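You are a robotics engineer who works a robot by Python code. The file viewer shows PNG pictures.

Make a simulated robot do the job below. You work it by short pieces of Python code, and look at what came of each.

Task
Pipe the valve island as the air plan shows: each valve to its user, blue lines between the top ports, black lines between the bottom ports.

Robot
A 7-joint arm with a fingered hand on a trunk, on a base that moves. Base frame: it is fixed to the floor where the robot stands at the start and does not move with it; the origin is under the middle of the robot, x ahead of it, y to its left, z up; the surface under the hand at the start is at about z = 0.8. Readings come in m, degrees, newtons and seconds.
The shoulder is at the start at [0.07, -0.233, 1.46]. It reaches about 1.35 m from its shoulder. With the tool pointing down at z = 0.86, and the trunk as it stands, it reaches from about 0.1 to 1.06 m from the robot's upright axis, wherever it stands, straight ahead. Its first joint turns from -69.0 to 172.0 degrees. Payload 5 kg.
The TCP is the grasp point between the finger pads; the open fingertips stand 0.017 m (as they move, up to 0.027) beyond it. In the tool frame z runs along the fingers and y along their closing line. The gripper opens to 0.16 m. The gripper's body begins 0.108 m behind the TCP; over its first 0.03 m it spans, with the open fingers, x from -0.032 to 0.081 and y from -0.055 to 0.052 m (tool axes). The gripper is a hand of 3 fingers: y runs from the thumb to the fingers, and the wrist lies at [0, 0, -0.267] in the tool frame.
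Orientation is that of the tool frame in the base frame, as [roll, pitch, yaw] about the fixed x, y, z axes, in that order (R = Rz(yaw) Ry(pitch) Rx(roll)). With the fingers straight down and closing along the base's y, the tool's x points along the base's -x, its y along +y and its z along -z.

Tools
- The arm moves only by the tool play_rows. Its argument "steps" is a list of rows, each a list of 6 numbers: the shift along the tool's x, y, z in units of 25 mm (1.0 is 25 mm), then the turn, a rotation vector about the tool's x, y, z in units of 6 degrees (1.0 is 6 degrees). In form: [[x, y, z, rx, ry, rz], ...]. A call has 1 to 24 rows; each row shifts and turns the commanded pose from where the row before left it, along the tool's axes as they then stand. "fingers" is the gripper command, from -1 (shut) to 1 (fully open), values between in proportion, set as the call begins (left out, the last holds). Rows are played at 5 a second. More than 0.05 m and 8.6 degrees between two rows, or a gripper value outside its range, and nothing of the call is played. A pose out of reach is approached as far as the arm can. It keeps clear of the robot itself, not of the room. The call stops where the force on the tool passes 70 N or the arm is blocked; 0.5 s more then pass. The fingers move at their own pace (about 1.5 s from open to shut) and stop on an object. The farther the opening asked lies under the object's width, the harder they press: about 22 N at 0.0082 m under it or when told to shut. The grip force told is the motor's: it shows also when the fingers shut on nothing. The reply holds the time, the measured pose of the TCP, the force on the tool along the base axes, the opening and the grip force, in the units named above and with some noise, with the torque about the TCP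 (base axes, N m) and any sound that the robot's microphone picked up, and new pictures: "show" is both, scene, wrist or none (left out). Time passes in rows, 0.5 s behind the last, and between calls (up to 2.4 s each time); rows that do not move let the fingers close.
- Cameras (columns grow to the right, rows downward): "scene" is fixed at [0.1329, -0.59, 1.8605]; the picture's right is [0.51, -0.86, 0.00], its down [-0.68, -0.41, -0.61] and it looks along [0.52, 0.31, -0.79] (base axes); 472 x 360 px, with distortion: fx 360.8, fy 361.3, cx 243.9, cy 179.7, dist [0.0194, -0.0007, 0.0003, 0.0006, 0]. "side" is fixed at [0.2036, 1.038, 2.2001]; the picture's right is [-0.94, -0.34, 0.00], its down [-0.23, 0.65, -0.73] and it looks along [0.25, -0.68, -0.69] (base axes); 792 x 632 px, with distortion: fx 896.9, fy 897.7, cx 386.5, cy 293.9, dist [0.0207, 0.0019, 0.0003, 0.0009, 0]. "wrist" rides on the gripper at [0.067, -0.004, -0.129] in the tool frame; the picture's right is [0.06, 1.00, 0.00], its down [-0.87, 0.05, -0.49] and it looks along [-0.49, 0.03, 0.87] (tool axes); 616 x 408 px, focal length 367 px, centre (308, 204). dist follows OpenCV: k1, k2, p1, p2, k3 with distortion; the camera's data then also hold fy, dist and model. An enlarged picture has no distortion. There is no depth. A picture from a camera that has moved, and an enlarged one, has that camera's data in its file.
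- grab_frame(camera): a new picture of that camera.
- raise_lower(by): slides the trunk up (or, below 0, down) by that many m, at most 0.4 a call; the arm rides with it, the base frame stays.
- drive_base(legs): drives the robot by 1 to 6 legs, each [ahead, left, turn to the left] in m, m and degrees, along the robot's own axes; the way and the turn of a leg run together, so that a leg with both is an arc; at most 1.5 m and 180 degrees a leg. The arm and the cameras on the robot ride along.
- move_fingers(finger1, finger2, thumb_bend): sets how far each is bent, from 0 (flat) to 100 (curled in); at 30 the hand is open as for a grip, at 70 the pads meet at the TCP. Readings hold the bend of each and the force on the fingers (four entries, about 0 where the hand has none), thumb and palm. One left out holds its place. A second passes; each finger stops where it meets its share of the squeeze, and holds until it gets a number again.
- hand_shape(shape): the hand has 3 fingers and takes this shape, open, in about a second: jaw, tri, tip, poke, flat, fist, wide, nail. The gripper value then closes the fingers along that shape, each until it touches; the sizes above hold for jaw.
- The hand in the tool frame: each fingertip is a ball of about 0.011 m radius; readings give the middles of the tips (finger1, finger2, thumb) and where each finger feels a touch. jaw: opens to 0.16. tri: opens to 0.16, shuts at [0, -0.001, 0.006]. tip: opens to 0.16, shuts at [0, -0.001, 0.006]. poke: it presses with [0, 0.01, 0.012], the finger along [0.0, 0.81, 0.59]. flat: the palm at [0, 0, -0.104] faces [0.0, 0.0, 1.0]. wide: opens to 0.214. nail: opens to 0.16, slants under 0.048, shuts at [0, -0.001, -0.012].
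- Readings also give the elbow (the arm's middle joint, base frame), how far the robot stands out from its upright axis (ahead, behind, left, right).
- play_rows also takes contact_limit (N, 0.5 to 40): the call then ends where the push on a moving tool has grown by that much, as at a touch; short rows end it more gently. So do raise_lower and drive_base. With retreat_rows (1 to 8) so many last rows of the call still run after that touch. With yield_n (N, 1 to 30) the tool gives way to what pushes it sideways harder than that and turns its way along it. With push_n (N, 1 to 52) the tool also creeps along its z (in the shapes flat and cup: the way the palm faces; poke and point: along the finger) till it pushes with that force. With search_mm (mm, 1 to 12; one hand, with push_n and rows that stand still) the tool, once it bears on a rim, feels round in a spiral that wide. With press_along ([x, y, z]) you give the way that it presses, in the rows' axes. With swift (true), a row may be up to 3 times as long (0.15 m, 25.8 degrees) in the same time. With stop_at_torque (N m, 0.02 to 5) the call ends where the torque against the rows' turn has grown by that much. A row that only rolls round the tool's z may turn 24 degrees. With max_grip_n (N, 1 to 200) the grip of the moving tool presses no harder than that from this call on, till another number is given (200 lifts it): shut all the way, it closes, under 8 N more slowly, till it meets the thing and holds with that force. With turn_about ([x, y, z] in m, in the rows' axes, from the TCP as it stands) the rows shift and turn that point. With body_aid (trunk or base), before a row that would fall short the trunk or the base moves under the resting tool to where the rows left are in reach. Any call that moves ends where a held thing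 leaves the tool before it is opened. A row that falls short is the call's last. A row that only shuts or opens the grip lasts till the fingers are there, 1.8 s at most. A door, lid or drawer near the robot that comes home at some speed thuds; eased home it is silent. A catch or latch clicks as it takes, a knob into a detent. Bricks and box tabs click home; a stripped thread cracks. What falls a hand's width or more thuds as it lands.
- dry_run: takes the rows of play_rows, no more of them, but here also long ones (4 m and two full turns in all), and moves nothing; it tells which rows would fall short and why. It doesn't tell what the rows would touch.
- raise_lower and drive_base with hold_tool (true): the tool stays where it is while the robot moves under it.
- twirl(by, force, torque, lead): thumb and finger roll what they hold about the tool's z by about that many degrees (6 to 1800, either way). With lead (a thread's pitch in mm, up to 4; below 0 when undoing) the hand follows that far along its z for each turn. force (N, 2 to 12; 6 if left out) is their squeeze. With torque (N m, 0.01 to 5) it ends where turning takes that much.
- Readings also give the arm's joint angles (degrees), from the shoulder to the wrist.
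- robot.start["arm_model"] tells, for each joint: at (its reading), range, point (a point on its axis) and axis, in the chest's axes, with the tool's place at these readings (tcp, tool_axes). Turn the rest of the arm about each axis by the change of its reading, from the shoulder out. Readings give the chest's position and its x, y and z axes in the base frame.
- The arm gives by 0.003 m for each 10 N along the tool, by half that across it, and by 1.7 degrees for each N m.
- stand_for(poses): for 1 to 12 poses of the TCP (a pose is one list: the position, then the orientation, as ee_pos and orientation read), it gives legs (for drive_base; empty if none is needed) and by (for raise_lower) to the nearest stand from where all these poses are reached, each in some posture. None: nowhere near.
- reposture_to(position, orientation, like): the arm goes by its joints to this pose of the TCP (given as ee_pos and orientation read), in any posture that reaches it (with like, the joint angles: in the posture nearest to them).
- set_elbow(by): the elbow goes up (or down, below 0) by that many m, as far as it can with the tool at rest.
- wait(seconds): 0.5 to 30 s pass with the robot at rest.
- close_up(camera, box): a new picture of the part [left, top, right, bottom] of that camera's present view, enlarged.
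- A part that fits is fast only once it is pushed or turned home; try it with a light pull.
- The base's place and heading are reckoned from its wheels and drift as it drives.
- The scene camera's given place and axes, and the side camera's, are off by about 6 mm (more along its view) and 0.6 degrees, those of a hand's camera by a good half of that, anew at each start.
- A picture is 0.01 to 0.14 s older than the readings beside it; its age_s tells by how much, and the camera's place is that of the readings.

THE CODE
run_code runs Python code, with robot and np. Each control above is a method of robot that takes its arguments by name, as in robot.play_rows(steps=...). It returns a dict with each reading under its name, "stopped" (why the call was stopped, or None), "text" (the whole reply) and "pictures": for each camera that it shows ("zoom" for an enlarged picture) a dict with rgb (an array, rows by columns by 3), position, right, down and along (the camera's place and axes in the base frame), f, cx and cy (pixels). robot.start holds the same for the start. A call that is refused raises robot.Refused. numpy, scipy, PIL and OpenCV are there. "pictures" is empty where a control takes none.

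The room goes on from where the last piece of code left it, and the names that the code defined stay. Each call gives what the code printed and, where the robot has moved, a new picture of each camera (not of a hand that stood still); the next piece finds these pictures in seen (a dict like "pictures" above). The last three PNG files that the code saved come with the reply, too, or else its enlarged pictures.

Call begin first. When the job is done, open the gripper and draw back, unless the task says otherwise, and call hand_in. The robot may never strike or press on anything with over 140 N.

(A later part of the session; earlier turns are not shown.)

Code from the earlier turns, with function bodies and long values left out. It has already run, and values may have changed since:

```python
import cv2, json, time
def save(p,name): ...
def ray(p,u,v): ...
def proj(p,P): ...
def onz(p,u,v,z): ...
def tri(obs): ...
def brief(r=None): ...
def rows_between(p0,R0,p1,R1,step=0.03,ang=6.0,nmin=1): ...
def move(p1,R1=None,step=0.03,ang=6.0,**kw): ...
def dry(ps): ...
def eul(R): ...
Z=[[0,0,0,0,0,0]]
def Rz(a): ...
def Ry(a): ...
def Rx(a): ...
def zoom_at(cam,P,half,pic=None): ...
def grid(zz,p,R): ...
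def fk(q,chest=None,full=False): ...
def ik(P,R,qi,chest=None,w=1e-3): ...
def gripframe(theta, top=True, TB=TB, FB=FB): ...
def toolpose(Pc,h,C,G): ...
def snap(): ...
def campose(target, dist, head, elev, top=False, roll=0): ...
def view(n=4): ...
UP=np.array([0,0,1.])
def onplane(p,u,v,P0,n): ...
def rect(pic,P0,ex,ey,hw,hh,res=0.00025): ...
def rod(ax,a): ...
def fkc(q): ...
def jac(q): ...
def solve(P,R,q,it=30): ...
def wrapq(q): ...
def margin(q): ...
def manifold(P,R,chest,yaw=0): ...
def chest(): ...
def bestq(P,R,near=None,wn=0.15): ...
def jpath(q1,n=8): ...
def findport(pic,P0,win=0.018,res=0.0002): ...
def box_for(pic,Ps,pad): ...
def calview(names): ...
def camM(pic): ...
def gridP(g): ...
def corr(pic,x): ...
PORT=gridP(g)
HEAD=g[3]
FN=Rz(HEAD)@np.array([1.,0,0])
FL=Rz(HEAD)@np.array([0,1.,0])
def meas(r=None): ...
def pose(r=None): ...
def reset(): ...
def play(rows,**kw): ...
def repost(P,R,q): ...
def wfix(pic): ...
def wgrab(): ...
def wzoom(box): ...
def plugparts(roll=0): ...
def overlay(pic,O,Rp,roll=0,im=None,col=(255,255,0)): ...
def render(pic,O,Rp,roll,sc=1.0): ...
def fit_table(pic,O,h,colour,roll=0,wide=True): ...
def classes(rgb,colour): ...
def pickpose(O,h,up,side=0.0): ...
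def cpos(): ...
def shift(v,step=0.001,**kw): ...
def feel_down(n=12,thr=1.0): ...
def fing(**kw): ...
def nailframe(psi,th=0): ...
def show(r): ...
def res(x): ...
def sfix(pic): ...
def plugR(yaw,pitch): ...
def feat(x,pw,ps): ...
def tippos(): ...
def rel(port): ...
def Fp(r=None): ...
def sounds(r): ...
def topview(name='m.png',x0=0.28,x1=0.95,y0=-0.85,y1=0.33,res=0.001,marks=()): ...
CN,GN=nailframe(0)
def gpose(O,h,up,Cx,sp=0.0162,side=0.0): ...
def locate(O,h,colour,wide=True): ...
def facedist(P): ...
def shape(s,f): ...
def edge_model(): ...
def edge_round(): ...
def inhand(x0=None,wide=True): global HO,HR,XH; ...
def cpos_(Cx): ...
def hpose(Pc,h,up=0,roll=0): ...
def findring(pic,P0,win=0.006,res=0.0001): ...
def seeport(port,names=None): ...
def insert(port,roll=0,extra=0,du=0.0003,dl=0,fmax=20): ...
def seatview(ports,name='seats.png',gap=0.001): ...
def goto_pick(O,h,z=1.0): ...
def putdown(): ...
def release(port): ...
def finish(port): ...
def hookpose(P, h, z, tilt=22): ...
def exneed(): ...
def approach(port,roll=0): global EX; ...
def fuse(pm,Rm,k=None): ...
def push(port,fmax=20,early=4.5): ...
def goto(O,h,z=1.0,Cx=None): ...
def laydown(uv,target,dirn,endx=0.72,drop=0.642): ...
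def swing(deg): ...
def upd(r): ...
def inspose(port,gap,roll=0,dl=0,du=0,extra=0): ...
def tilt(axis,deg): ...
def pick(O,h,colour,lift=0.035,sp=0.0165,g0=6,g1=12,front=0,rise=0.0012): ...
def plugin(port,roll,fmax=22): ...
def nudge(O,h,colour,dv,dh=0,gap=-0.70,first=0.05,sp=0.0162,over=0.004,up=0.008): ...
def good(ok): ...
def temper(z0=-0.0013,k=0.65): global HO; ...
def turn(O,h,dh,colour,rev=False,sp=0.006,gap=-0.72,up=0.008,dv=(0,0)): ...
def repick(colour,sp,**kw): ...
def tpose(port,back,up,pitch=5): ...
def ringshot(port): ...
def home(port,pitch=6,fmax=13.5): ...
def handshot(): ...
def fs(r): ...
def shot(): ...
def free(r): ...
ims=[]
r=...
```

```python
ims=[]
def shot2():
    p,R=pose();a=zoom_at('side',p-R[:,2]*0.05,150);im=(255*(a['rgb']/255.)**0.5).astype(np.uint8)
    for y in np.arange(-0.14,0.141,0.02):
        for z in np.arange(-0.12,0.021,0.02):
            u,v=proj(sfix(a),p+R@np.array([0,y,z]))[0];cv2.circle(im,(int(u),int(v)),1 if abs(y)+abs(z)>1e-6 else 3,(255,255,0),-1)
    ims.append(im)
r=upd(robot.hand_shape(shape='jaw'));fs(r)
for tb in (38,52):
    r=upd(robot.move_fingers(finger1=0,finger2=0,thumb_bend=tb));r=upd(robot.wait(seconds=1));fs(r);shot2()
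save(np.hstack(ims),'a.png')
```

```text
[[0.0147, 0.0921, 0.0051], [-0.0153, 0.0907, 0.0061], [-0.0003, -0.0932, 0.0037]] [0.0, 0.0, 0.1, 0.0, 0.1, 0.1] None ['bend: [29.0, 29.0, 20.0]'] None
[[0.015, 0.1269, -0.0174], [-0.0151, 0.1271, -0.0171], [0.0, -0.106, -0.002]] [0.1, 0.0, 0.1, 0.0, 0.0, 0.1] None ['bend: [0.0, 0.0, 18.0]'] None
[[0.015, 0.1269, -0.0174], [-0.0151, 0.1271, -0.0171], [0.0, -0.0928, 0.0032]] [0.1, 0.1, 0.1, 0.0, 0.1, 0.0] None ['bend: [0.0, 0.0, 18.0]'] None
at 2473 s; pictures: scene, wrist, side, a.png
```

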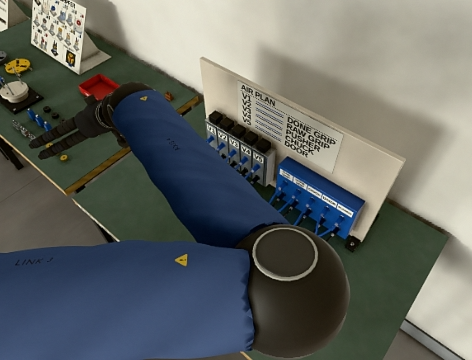

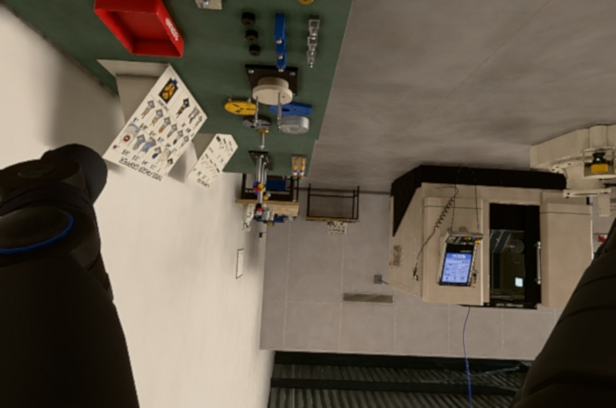

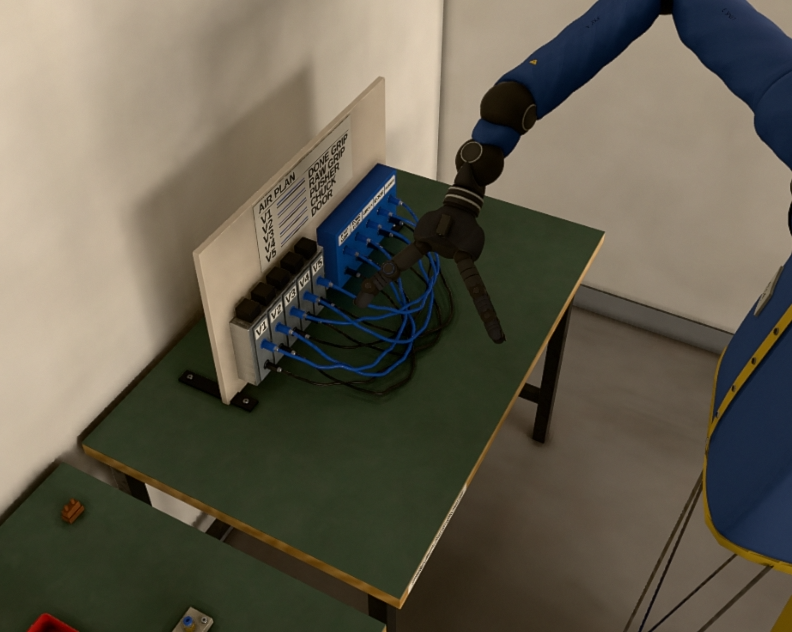

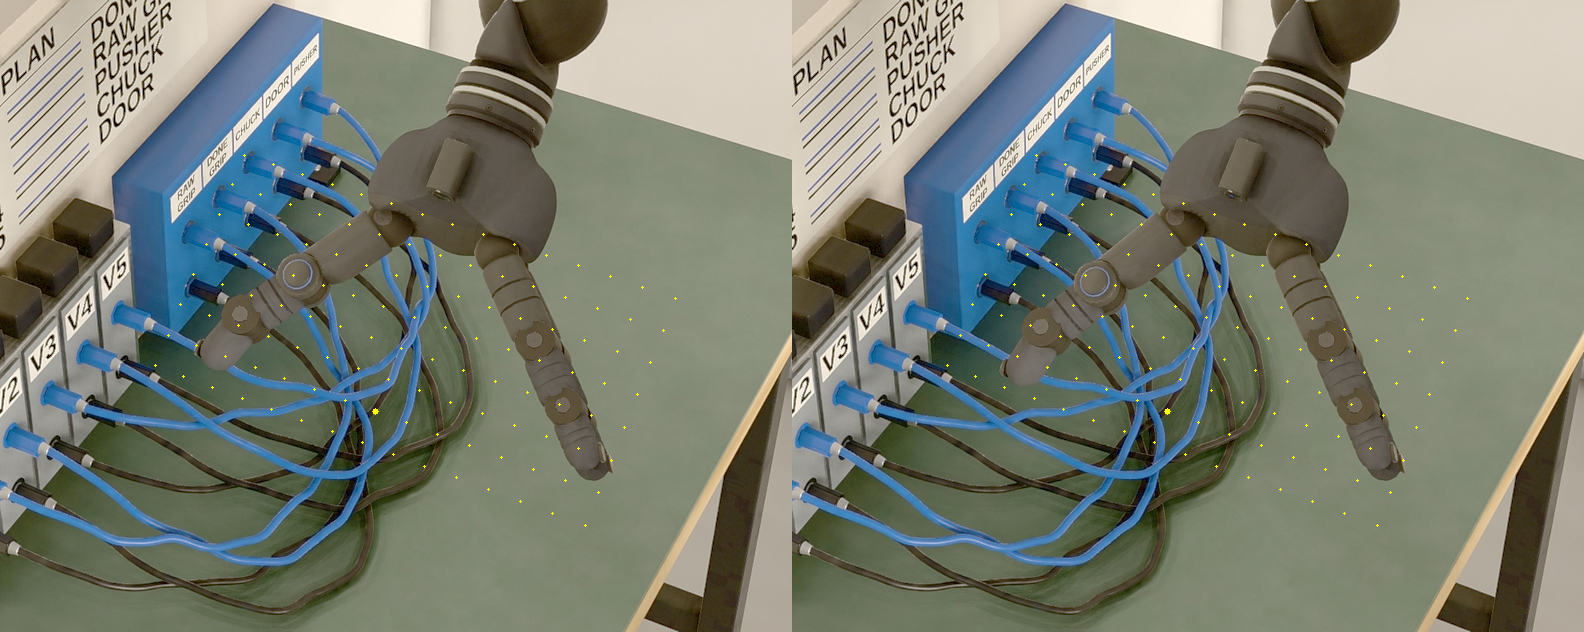

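```python
pp=plugparts(0);print({k:(v.min(0).round(4).tolist(),v.max(0).round(4).tolist()) for k,v in pp.items()})
tt=np.mean([upd(robot.wait(seconds=0.5))['fingertips'][2] for _ in range(3)],0);print(tt)
RT=Rz(HEAD)@Ry(-10)@Rx(28)@GN.T
def thp(port,d,lat,u): return PORT[port]-FN*d+FL*lat+UP*u-RT@tt,RT
print(dry([hpose([0.55,0.05,1.15],HEAD,10,20),thp('V1b',0.10,-0.026,0.16),thp('V1b',0.048,-0.026,0.10),thp('V1b',0.04,-0.0145,0)])[:400])
r=move(*hpose([0.55,0.05,1.15],HEAD,10,20));r=move(*thp('V1b',0.10,-0.026,0.16));r=move(*thp('V1b',0.048,-0.026,0.10),step=0.015);brief()
r=move(*thp('V1b',0.046,-0.026,0.06),step=0.008,contact_limit=2.5)
if not r['stopped']: r=move(*thp('V1b',0.044,-0.016,0.004),step=0.006,contact_limit=2.5)
brief();fs(r)
def thshot(port):
    wp=wgrab();zz=wzoom(box_for(wp,[PORT[port]-FN*0.02],75));im=(255*(zz['rgb']/255.)**0.6).astype(np.uint8)
    a=np.linspace(0,2*np.pi,24,endpoint=False)
    for u,v in proj(zz,PORT[port]+0.0104*(np.outer(np.cos(a),FL)+np.outer(np.sin(a),UP))): cv2.circle(im,(int(u),int(v)),1,(255,0,0),-1)
    cv2.putText(im,port,(5,20),0,0.7,(255,255,0),2);return im
save(thshot('V1b'),'a.png')
z=zoom_at('side',PORT['V1b']-FN*0.03+UP*0.04,130);save((255*(z['rgb']/255.)**0.55).astype(np.uint8),'b.png')
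```

```text
{'stem': ([0.0, -0.003, -0.003], [0.012, 0.003, 0.003]), 'body': ([-0.026, -0.008, -0.0069], [0.0, 0.008, 0.0069]), 'cone': ([-0.033, -0.005, -0.005], [-0.026, 0.005, 0.005])}
[ 0.     -0.0928  0.0032]
every row is in reach
fingertips at the last pose, as now bent (base frame): [[0.8, 0.163, 0.991], [0.83, 0.159, 0.996], [0.81, -0.024, 0.874]]
t 2482.0 p [0.8028, 0.0478, 1.0207] o [151.9, 10.2, 171.7] F [-0.6, -1.0, 0.1] gap 0.2064 g 0.1 q [90.9, 36.5, -110.9, 87.5, -40.5, 7.2, 59.3] stop None
t 2486.8 p [0.8086, 0.0527, 0.9267] o [151.9, 10.3, 171.6] F [-0.1, -0.3, -0.6] gap 0.2064 g 0.1 q [84.5, 33.4, -112.6, 81.3, -35.1, 6.2, 56.0] stop None
[[0.015, 0.1269, -0.0174], [-0.0151, 0.1271, -0.0171], [0.0, -0.0928, 0.0032]] [0.0, 0.0, 0.0, 0.0, 0.1, 0.1] None ['bend: [0.0, 0.0, 18.0]'] None
at 2487 s; pictures: scene, wrist, side, a.png, b.png
```

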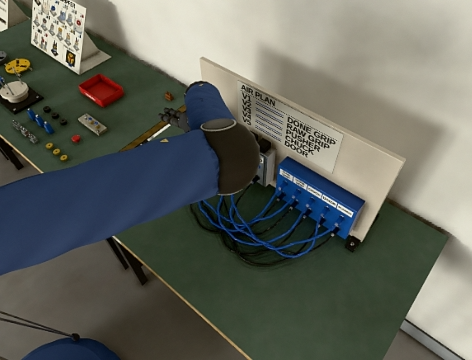

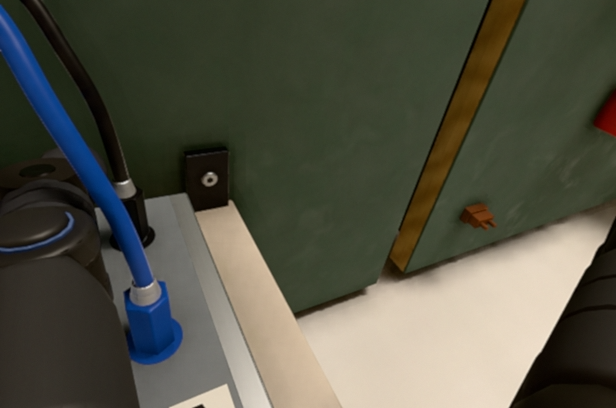

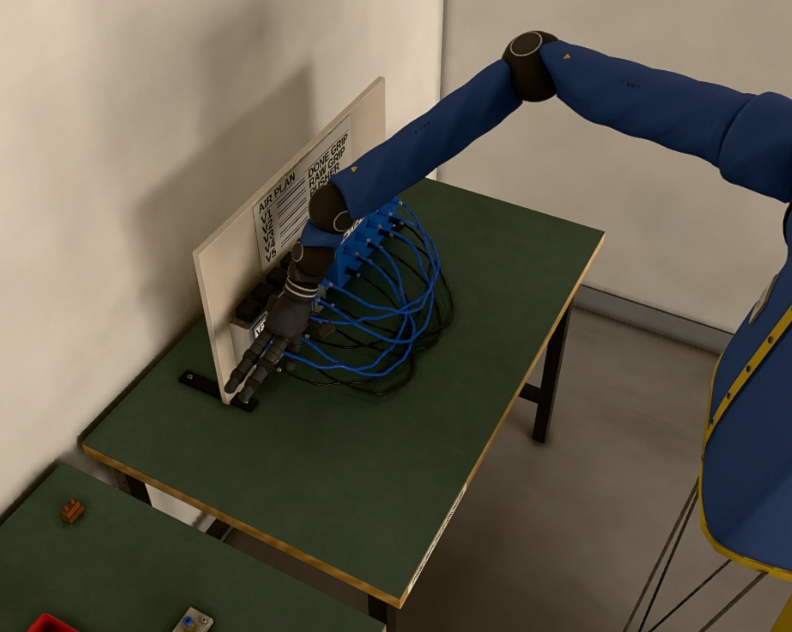

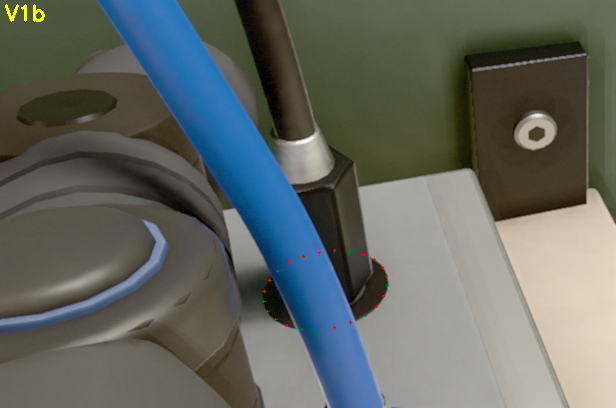

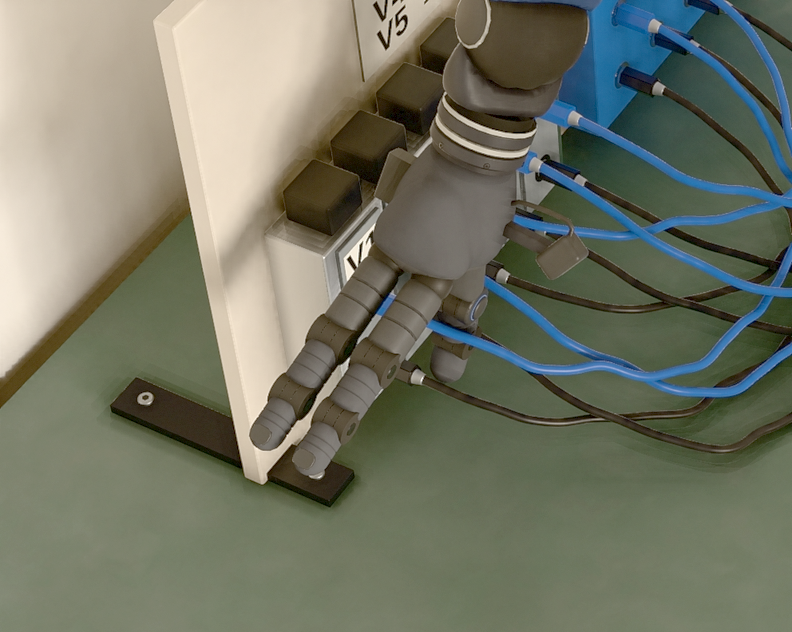

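```python
def thpush(port,lat,u,fmax=13.0):
    r=move(*thp(port,0.040,lat,u),step=0.002,contact_limit=3)
    a=thshot(port);log=[];d=0.040
    for i in range(14):
        d-=0.001;r=shift(FN*0.001,step=0.002);F=Fp();log.append(f'{d*1000:.0f}:{F[0]:.0f},{F[1]:.0f},{F[2]:.0f}')
        if F[0]<-fmax or abs(F[1])>10 or abs(F[2])>10 or r['stopped']: break
    print(port,' '.join(log),r['finger forces'],r.get('touch'),r['fingertips'][2])
    r=move(*thp(port,0.040,lat,u),step=0.003)
    return np.hstack([a,thshot(port)])
save(thpush('V1b',-0.0147,0.001),'a.png')
```

```text
V1b 39:-1,-0,1 38:-2,-1,0 37:-1,-1,0 36:0,0,0 35:-0,0,-0 34:1,-0,0 33:0,1,1 32:0,0,0 31:0,0,0 30:0,-0,0 29:1,-0,-0 28:0,-0,-0 27:0,-0,-0 26:1,-1,-1 [0.1, 0.0, 0.1, 0.0, 0.0, 0.1] None [0.0, -0.1025, -0.0015]
at 2497 s; pictures: scene, wrist, side, a.png
```

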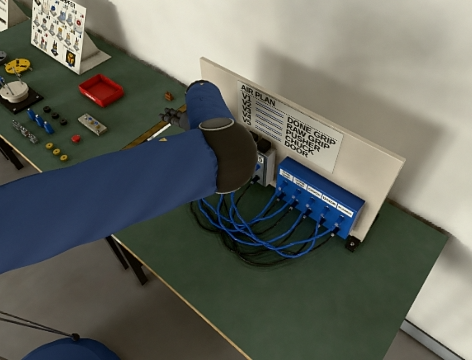

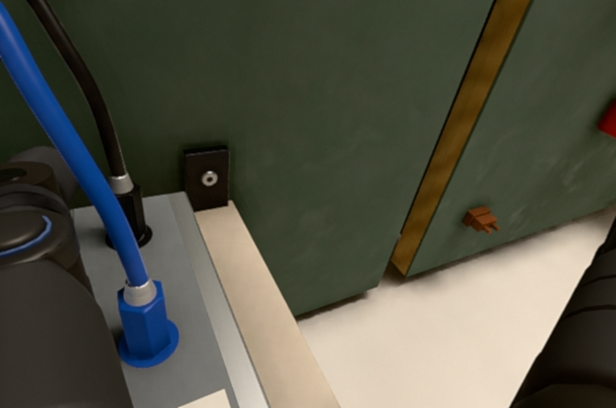

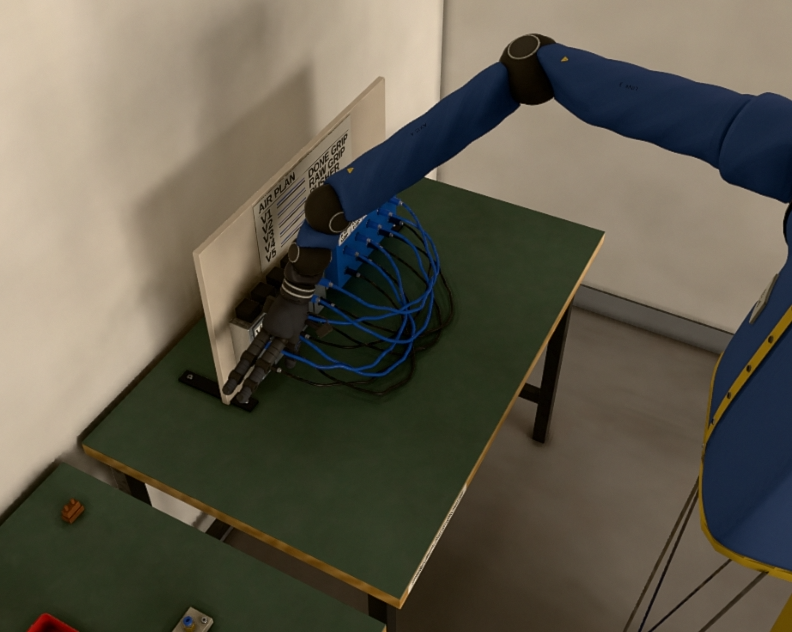

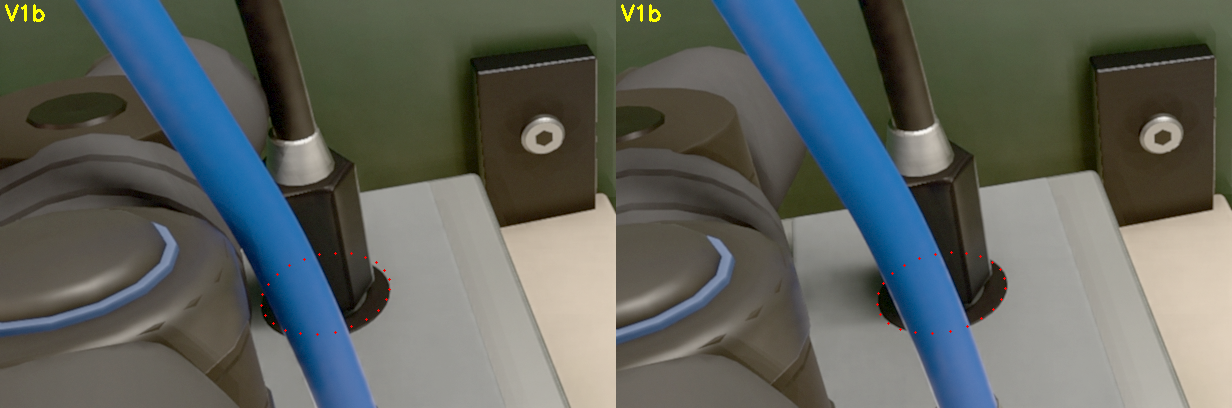

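```python
r=move(*thp('V1b',0.046,-0.016,0.004),step=0.004,contact_limit=3)
r=move(*thp('V1b',0.048,-0.020,0.06),step=0.008,contact_limit=3);r=move(*thp('V1b',0.06,-0.026,0.12),step=0.012)
r=upd(robot.hand_shape(shape='jaw'));r=play(Z*5,fingers=1)
tt=np.array([0,-0.0925,0.0046]);print(r['fingertips'])
RT=Rz(HEAD)@Ry(-10)@Rx(31)@GN.T
def thin(port):
    r=move(*thp(port,0.048,-0.026,0.105),step=0.02)
    for d,l,u in ((0.046,-0.026,0.06),(0.044,-0.016,0.004)):
        r=move(*thp(port,d,l,u),step=0.007,contact_limit=3)
        if r['stopped']: fs(r);return False
    return True
def thout(port):
    for d,l,u in ((0.045,-0.017,0.006),(0.047,-0.026,0.06),(0.05,-0.026,0.11)):
        r=move(*thp(port,d,l,u),step=0.008,contact_limit=4)
        if r['stopped']: fs(r);return False
    return True
if thin('V1b'): save(thpush('V1b',-0.0147,0.001),'a.png')
```

```text
[[0.0147, 0.0901, 0.0061], [-0.015, 0.0903, 0.0053], [-0.0006, -0.0912, 0.0041]]
V1b 39:0,-0,0 38:1,1,-0 37:-0,-0,-0 36:-1,-1,1 35:-2,0,1 34:-2,-2,1 33:-2,-1,0 32:-4,-2,1 31:-2,-2,2 30:-3,-2,1 29:-1,-2,2 28:-2,-2,1 27:-2,-1,0 26:-2,-3,1 [0.0, 0.1, 0.1, 0.0, 3.0, 0.1] [None, None, [0.0003, -0.0874, 0.013]] [0.0001, -0.0919, 0.0053]
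at 2519 s; pictures: scene, wrist, side, a.png
```

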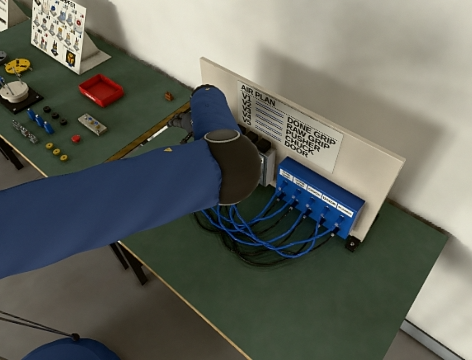

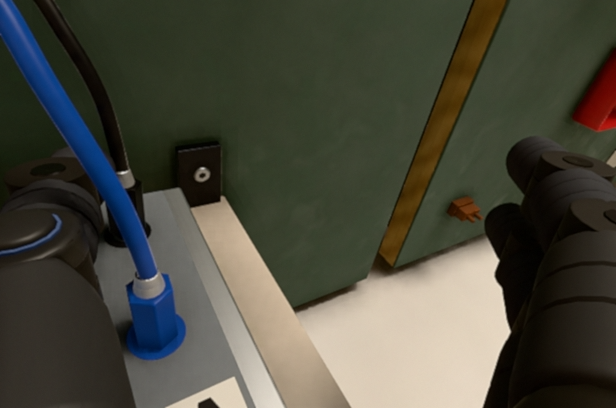

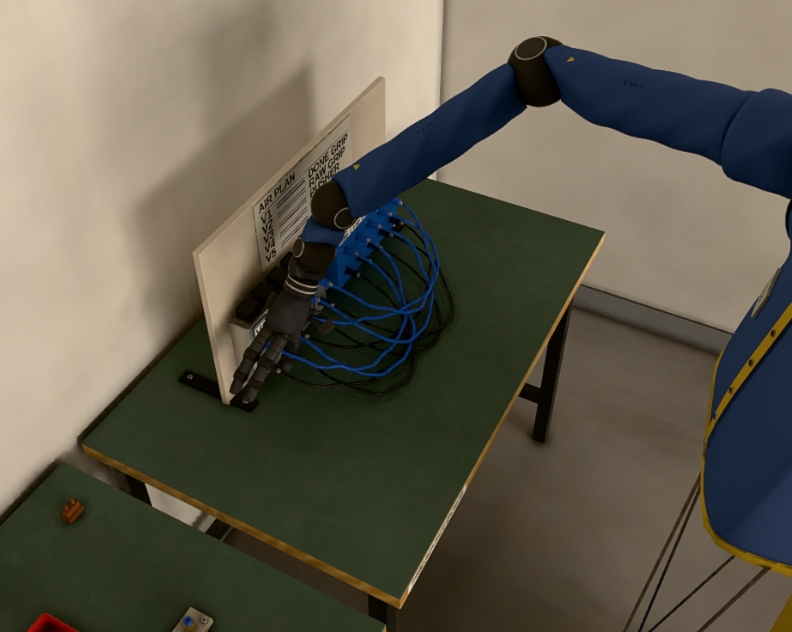

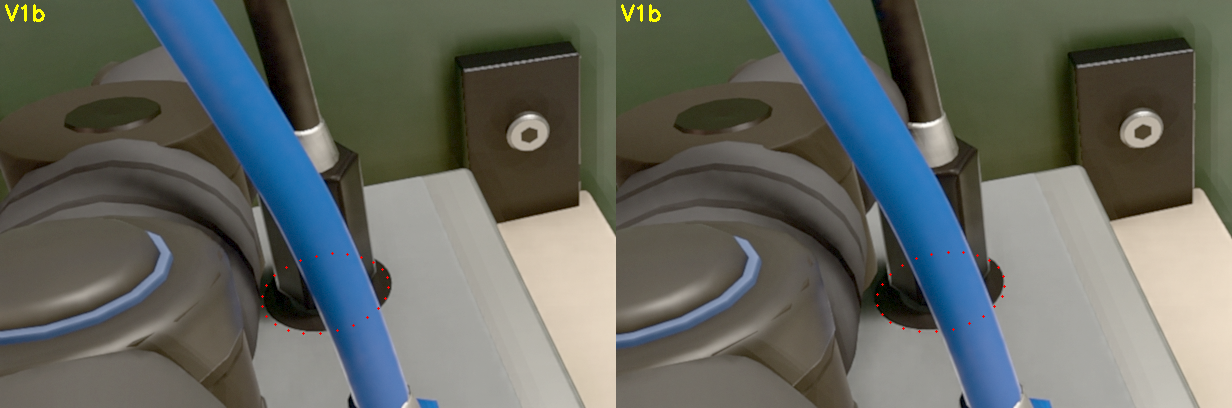

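```python
def thpush(port,u=0.0,fmax=13.0):
    r=move(*thp(port,0.0385,-0.016,u),step=0.002,contact_limit=3)
    a=thshot(port);lat=-0.016;d=0.0385;log=[]
    for i in range(9):
        r=shift(FL*0.001);lat+=0.001
        if r['finger forces'][4]>2.2 or Fp()[1]<-3.5: break
    log.append(f"lat{lat*1000:.0f} f{r['finger forces'][4]} {r.get('touch')}")
    for i in range(14):
        F=Fp();dl=0.0005 if -F[1]<2.5-0.25*F[0] else 0
        r=shift(FN*0.001+FL*dl,step=0.002);d-=0.001;lat+=dl;F=Fp();log.append(f"{d*1000:.0f}:{F[0]:.0f},{F[1]:.0f},{F[2]:.0f}")
        if F[0]<-fmax or abs(F[1])>9 or abs(F[2])>8 or r['stopped']: break
    print(port,' '.join(log),r['finger forces'],r.get('touch'),r['fingertips'][2])
    b=thshot(port)
    r=move(*thp(port,max(d+0.003,0.030),-0.019,u),step=0.003);r=move(*thp(port,0.0385,-0.019,u),step=0.004)
    return np.hstack([a,b])
save(thpush('V1b'),'a.png')
thout('V1b');r=move(*thp('V1b',0.12,-0.20,0.20),step=0.03)
seatview(['V1b','V2b','U1b'])
```

```text
V1b lat-9 f1.9 [None, None, [-0.009, -0.0913, 0.0102]] 38:-2,-3,1 36:-3,-4,-1 36:-5,-4,0 34:-6,-4,0 33:-7,-4,1 32:-8,-4,-0 31:-9,-4,0 30:-10,-6,2 29:-12,-6,2 28:-14,-6,2 [0.0, 0.0, 0.1, 0.0, 12.1, 0.1] [None, None, [-0.0066, -0.0899, 0.0093]] [-0.0001, -0.092, 0.0051]
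at 2538 s; pictures: scene, wrist, side, a.png, seats.png
```

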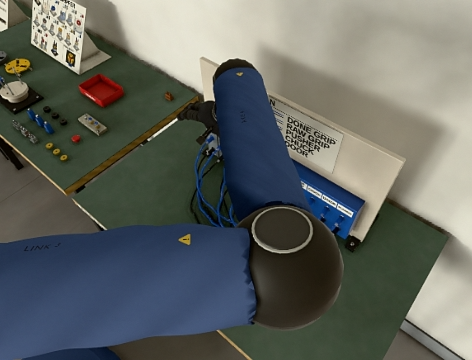

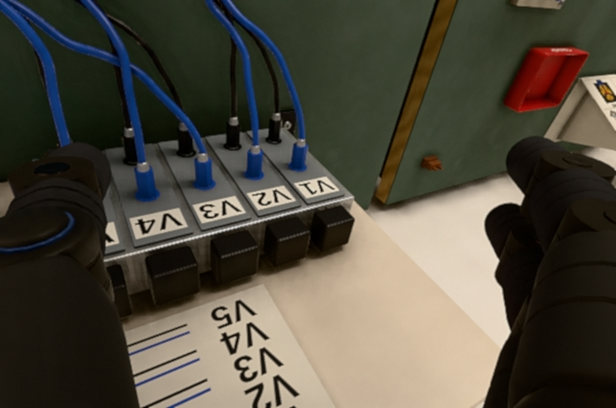

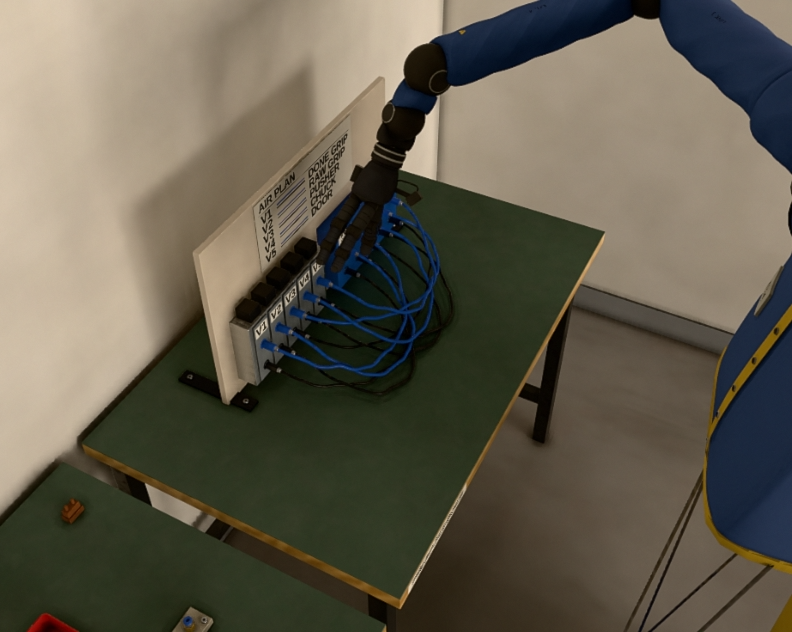

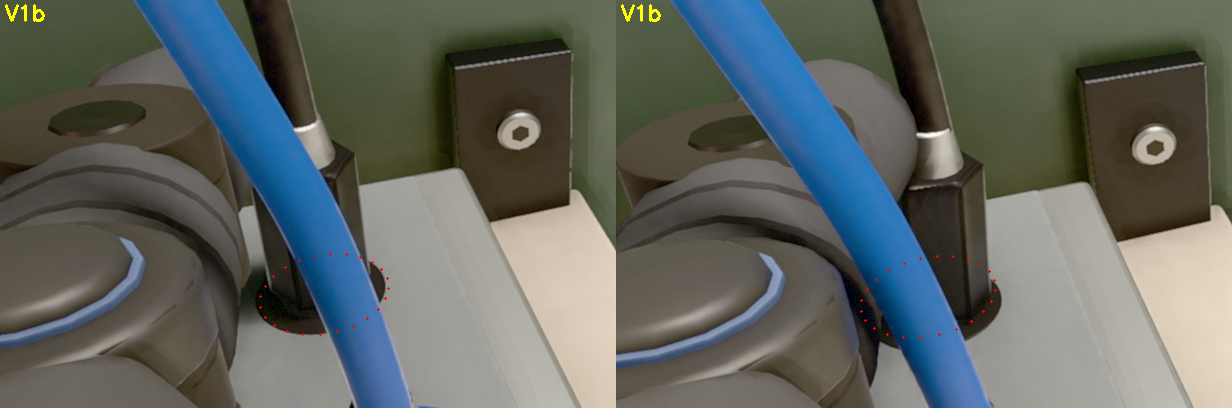

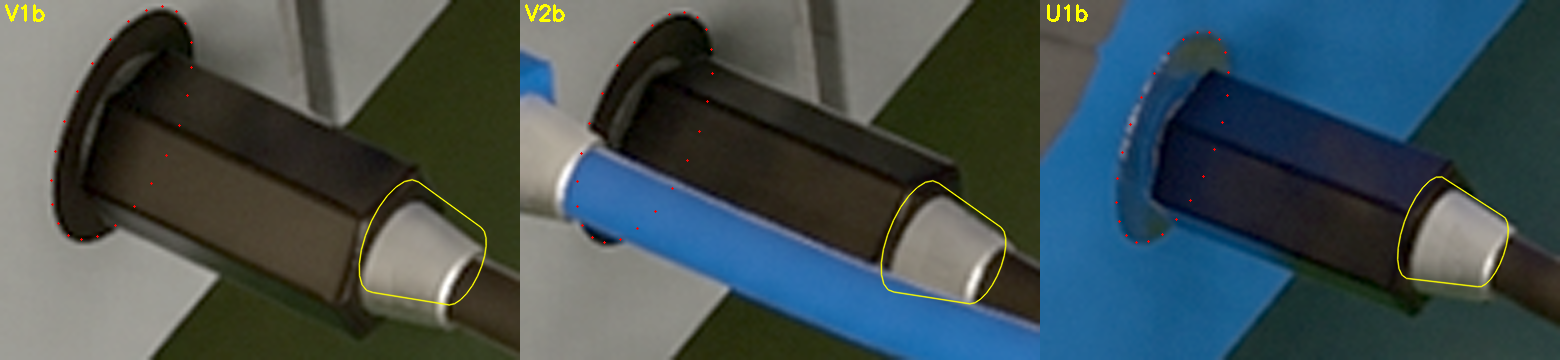

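```python
def thpush(port,u=0.0,fmax=12.5):
    r=move(*thp(port,0.0435,-0.0125,u),step=0.002,contact_limit=3)
    r=move(*thp(port,0.040,-0.0095,u),step=0.002,contact_limit=4)
    d=0.040;log=[]
    for i in range(14):
        F=Fp();dl=0.0005 if -F[1]<1.2-0.15*F[0] else 0
        r=shift(FN*0.001+FL*dl,step=0.002);d-=0.001;F=Fp();log.append(f"{d*1000:.0f}:{F[0]:.0f},{F[1]:.0f},{F[2]:.0f}")
        if F[0]<-fmax or abs(F[1])>8 or abs(F[2])>8 or r['stopped']: break
    print(port,' '.join(log),r['finger forces'],r.get('touch'))
    b=thshot(port)
    r=move(*thp(port,max(d+0.005,0.032),-0.014,u),step=0.003);r=move(*thp(port,0.040,-0.018,u),step=0.004)
    return b
ims=[]
r=move(*thp('V2b',0.09,-0.026,0.15),step=0.03)
for n in ['V2b','V3b']:
    if not thin(n): print('blocked in',n);break
    ims.append(thpush(n))
    if not thout(n): print('blocked out',n);break
else:
    r=move(*thp('V3b',0.12,-0.20,0.20),step=0.03);seatview(['V1b','V2b','V3b'])
if ims: save(np.hstack(ims),'a.png')
```

```text
V2b 39:-3,-1,-0 38:-2,-2,-1 37:-4,-2,2 36:-4,0,0 35:-4,-2,1 34:-4,-3,1 33:-7,-2,0 32:-7,-2,0 31:-7,-3,1 30:-5,-4,0 29:-6,-4,-0 28:-6,-6,1 27:-3,-6,0 26:-5,-7,0 [0.0, 0.0, 0.0, 0.0, 7.4, 0.0] [None, None, [-0.0018, -0.0846, 0.0098]]
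V3b 39:-3,-2,1 38:-3,-3,3 37:-4,-2,2 36:-5,-3,1 35:-5,-1,1 34:-8,-2,1 33:-8,-3,3 32:-9,-3,2 31:-10,-4,2 30:-11,-3,2 29:-12,-2,1 28:-15,-5,2 [0.0, 0.0, 0.1, 0.1, 11.6, 0.0] [None, None, [-0.0074, -0.0875, 0.0089]]
at 2587 s; pictures: scene, wrist, side, seats.png, a.png
```

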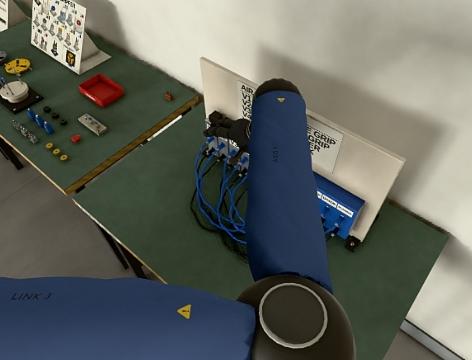

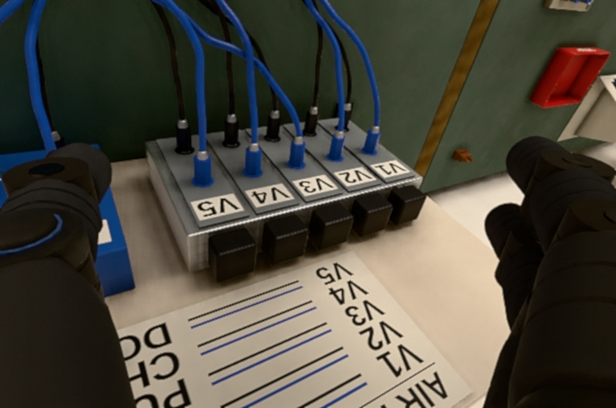

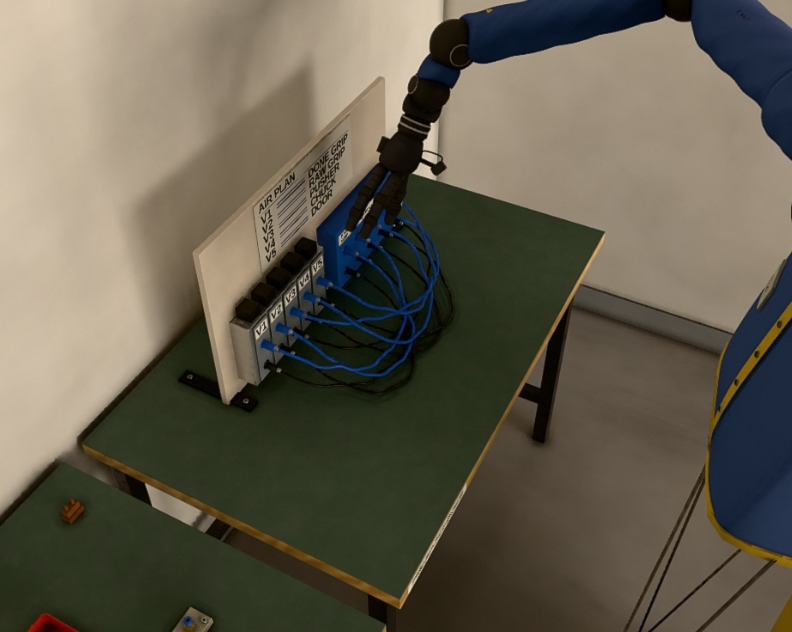

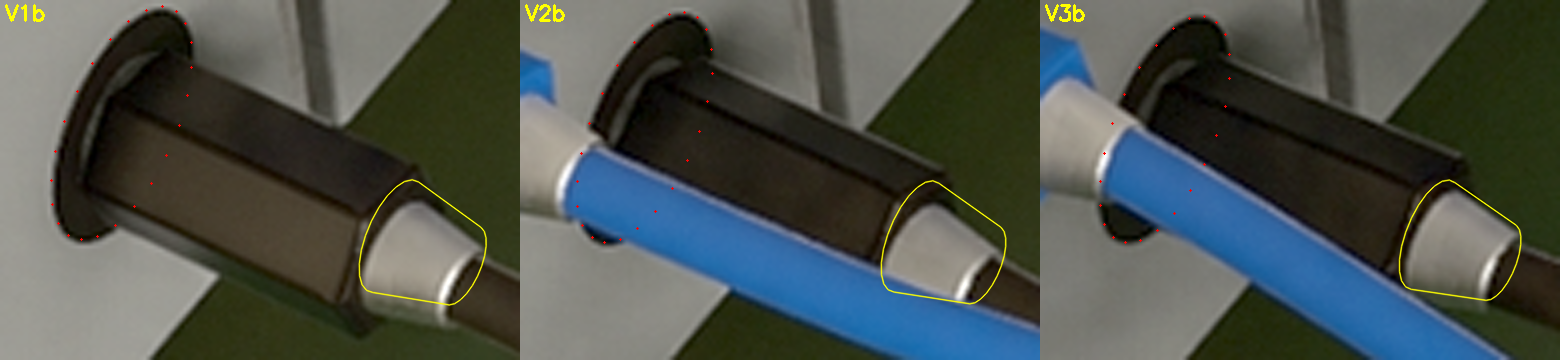

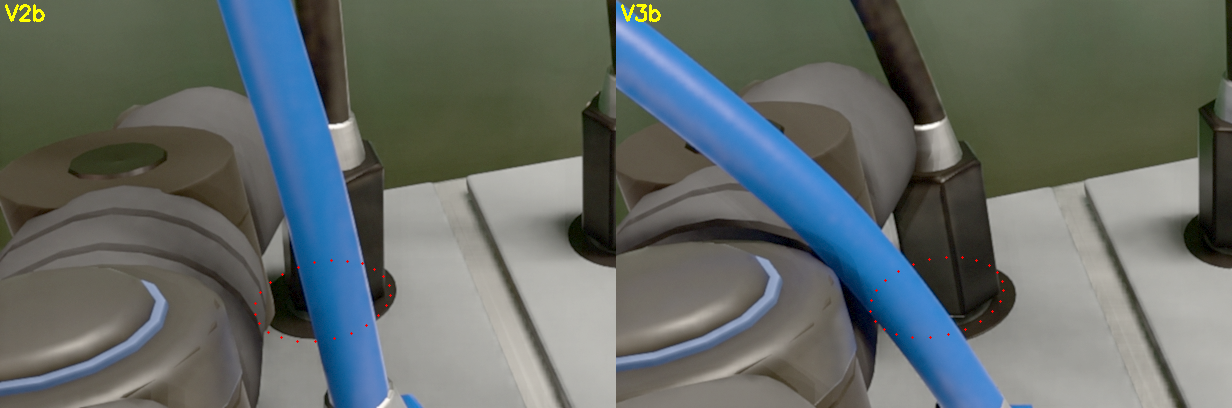

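```python
def thpush(port,u=-0.001,fmax=12.5,lat0=-0.0075):
    r=move(*thp(port,0.045,-0.011,u),step=0.002,contact_limit=3)
    r=move(*thp(port,0.042,lat0,u),step=0.002,contact_limit=4)
    d=0.042;log=[];ok=False
    for i in range(16):
        F=Fp();dl=0.0005 if (-F[1]<1.6-0.2*F[0] and F[0]<-1.5) else 0
        r=shift(FN*0.001+FL*dl,step=0.002);d-=0.001;F=Fp();log.append(f"{d*1000:.0f}:{F[0]:.0f},{F[1]:.0f},{F[2]:.0f}")
        if F[0]<-fmax: ok=True;break
        if abs(F[1])>7 or abs(F[2])>7 or r['stopped']: break
    print(port,ok,' '.join(log),r['finger forces'],r.get('touch'))
    b=thshot(port)
    r=move(*thp(port,max(d+0.006,0.032),-0.013,u),step=0.003);r=move(*thp(port,0.041,-0.018,u),step=0.004)
    return b
def row(ns):
    ims=[];r=move(*thp(ns[0],0.09,-0.026,0.15),step=0.03)
    for n in ns:
        if not thin(n): print('blocked in',n);break
        ims.append(thpush(n))
        if not thout(n): print('blocked out',n);break
    else:
        r=move(*thp(ns[-1],0.13,-0.12,0.22),step=0.03);seatview(ns)
    if ims: save(np.hstack([cv2.resize(i,(480,318)) for i in ims]),'a.png')
row(['V2b','V4b','V5b'])
```

```text
V2b False 41:-4,-3,1 40:-6,-2,1 39:-6,-4,0 38:-7,-3,1 37:-8,-3,0 36:-7,-3,0 35:-6,-3,0 34:-6,-3,2 33:-7,-4,0 32:-8,-4,1 31:-9,-3,0 30:-12,-4,2 29:-10,-4,2 28:-12,-2,1 27:-9,-5,2 26:-4,-6,-1 [0.0, 0.0, 0.0, 0.1, 7.5, 0.1] [None, None, [-0.0012, -0.0873, 0.0087]]
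STOPPED: stopped in row 3: the force on the tool changed by as much as was asked; the commanded pose now lies on the row's line, as far along as the tool got
V4b True 41:-2,-1,0 40:-4,-2,1 39:-4,-2,2 38:-5,-2,1 37:-5,-3,1 36:-5,-2,1 35:-5,-3,2 34:-6,-3,2 33:-7,-3,1 32:-8,-2,2 31:-9,-3,2 30:-12,-4,2 29:-11,-4,2 28:-13,-4,1 [0.0, 0.0, 0.0, 0.0, 8.9, 0.1] [None, None, [-0.0083, -0.0886, 0.0084]]
V5b True 41:-6,-3,0 40:-5,-2,2 39:-6,-3,1 38:-5,-2,1 37:-6,-3,1 36:-6,-4,1 35:-6,-3,2 34:-7,-5,1 33:-8,-5,2 32:-9,-5,2 31:-11,-5,2 30:-12,-4,2 29:-13,-4,3 [0.0, 0.0, 0.0, 0.1, 7.0, 0.0] [None, None, [-0.0083, -0.0873, 0.0046]]
at 2666 s; pictures: scene, wrist, side, seats.png, a.png
```

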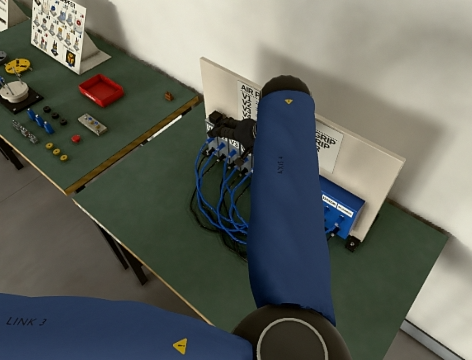

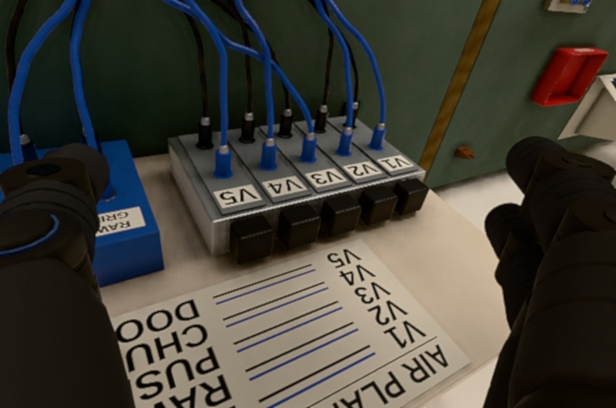

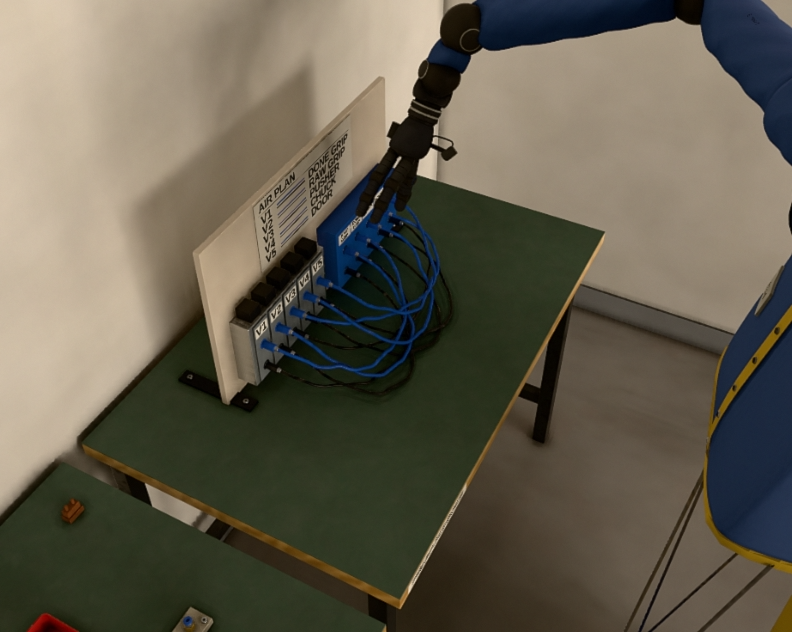

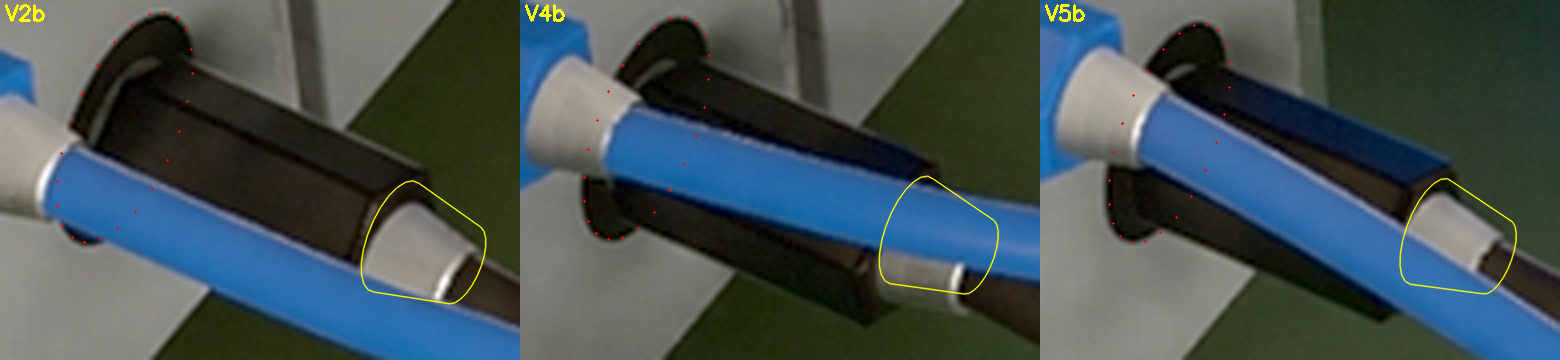

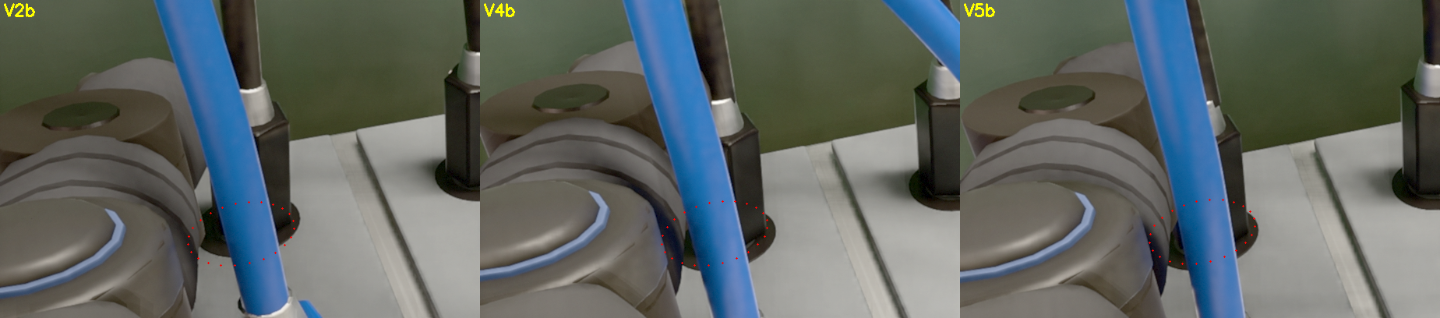

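```python
seatview(['U1b','U2b','U3b','U4b','U5b','V5b'])
topview()
```

```text
at 2666 s; pictures: seats.png, m.png
```

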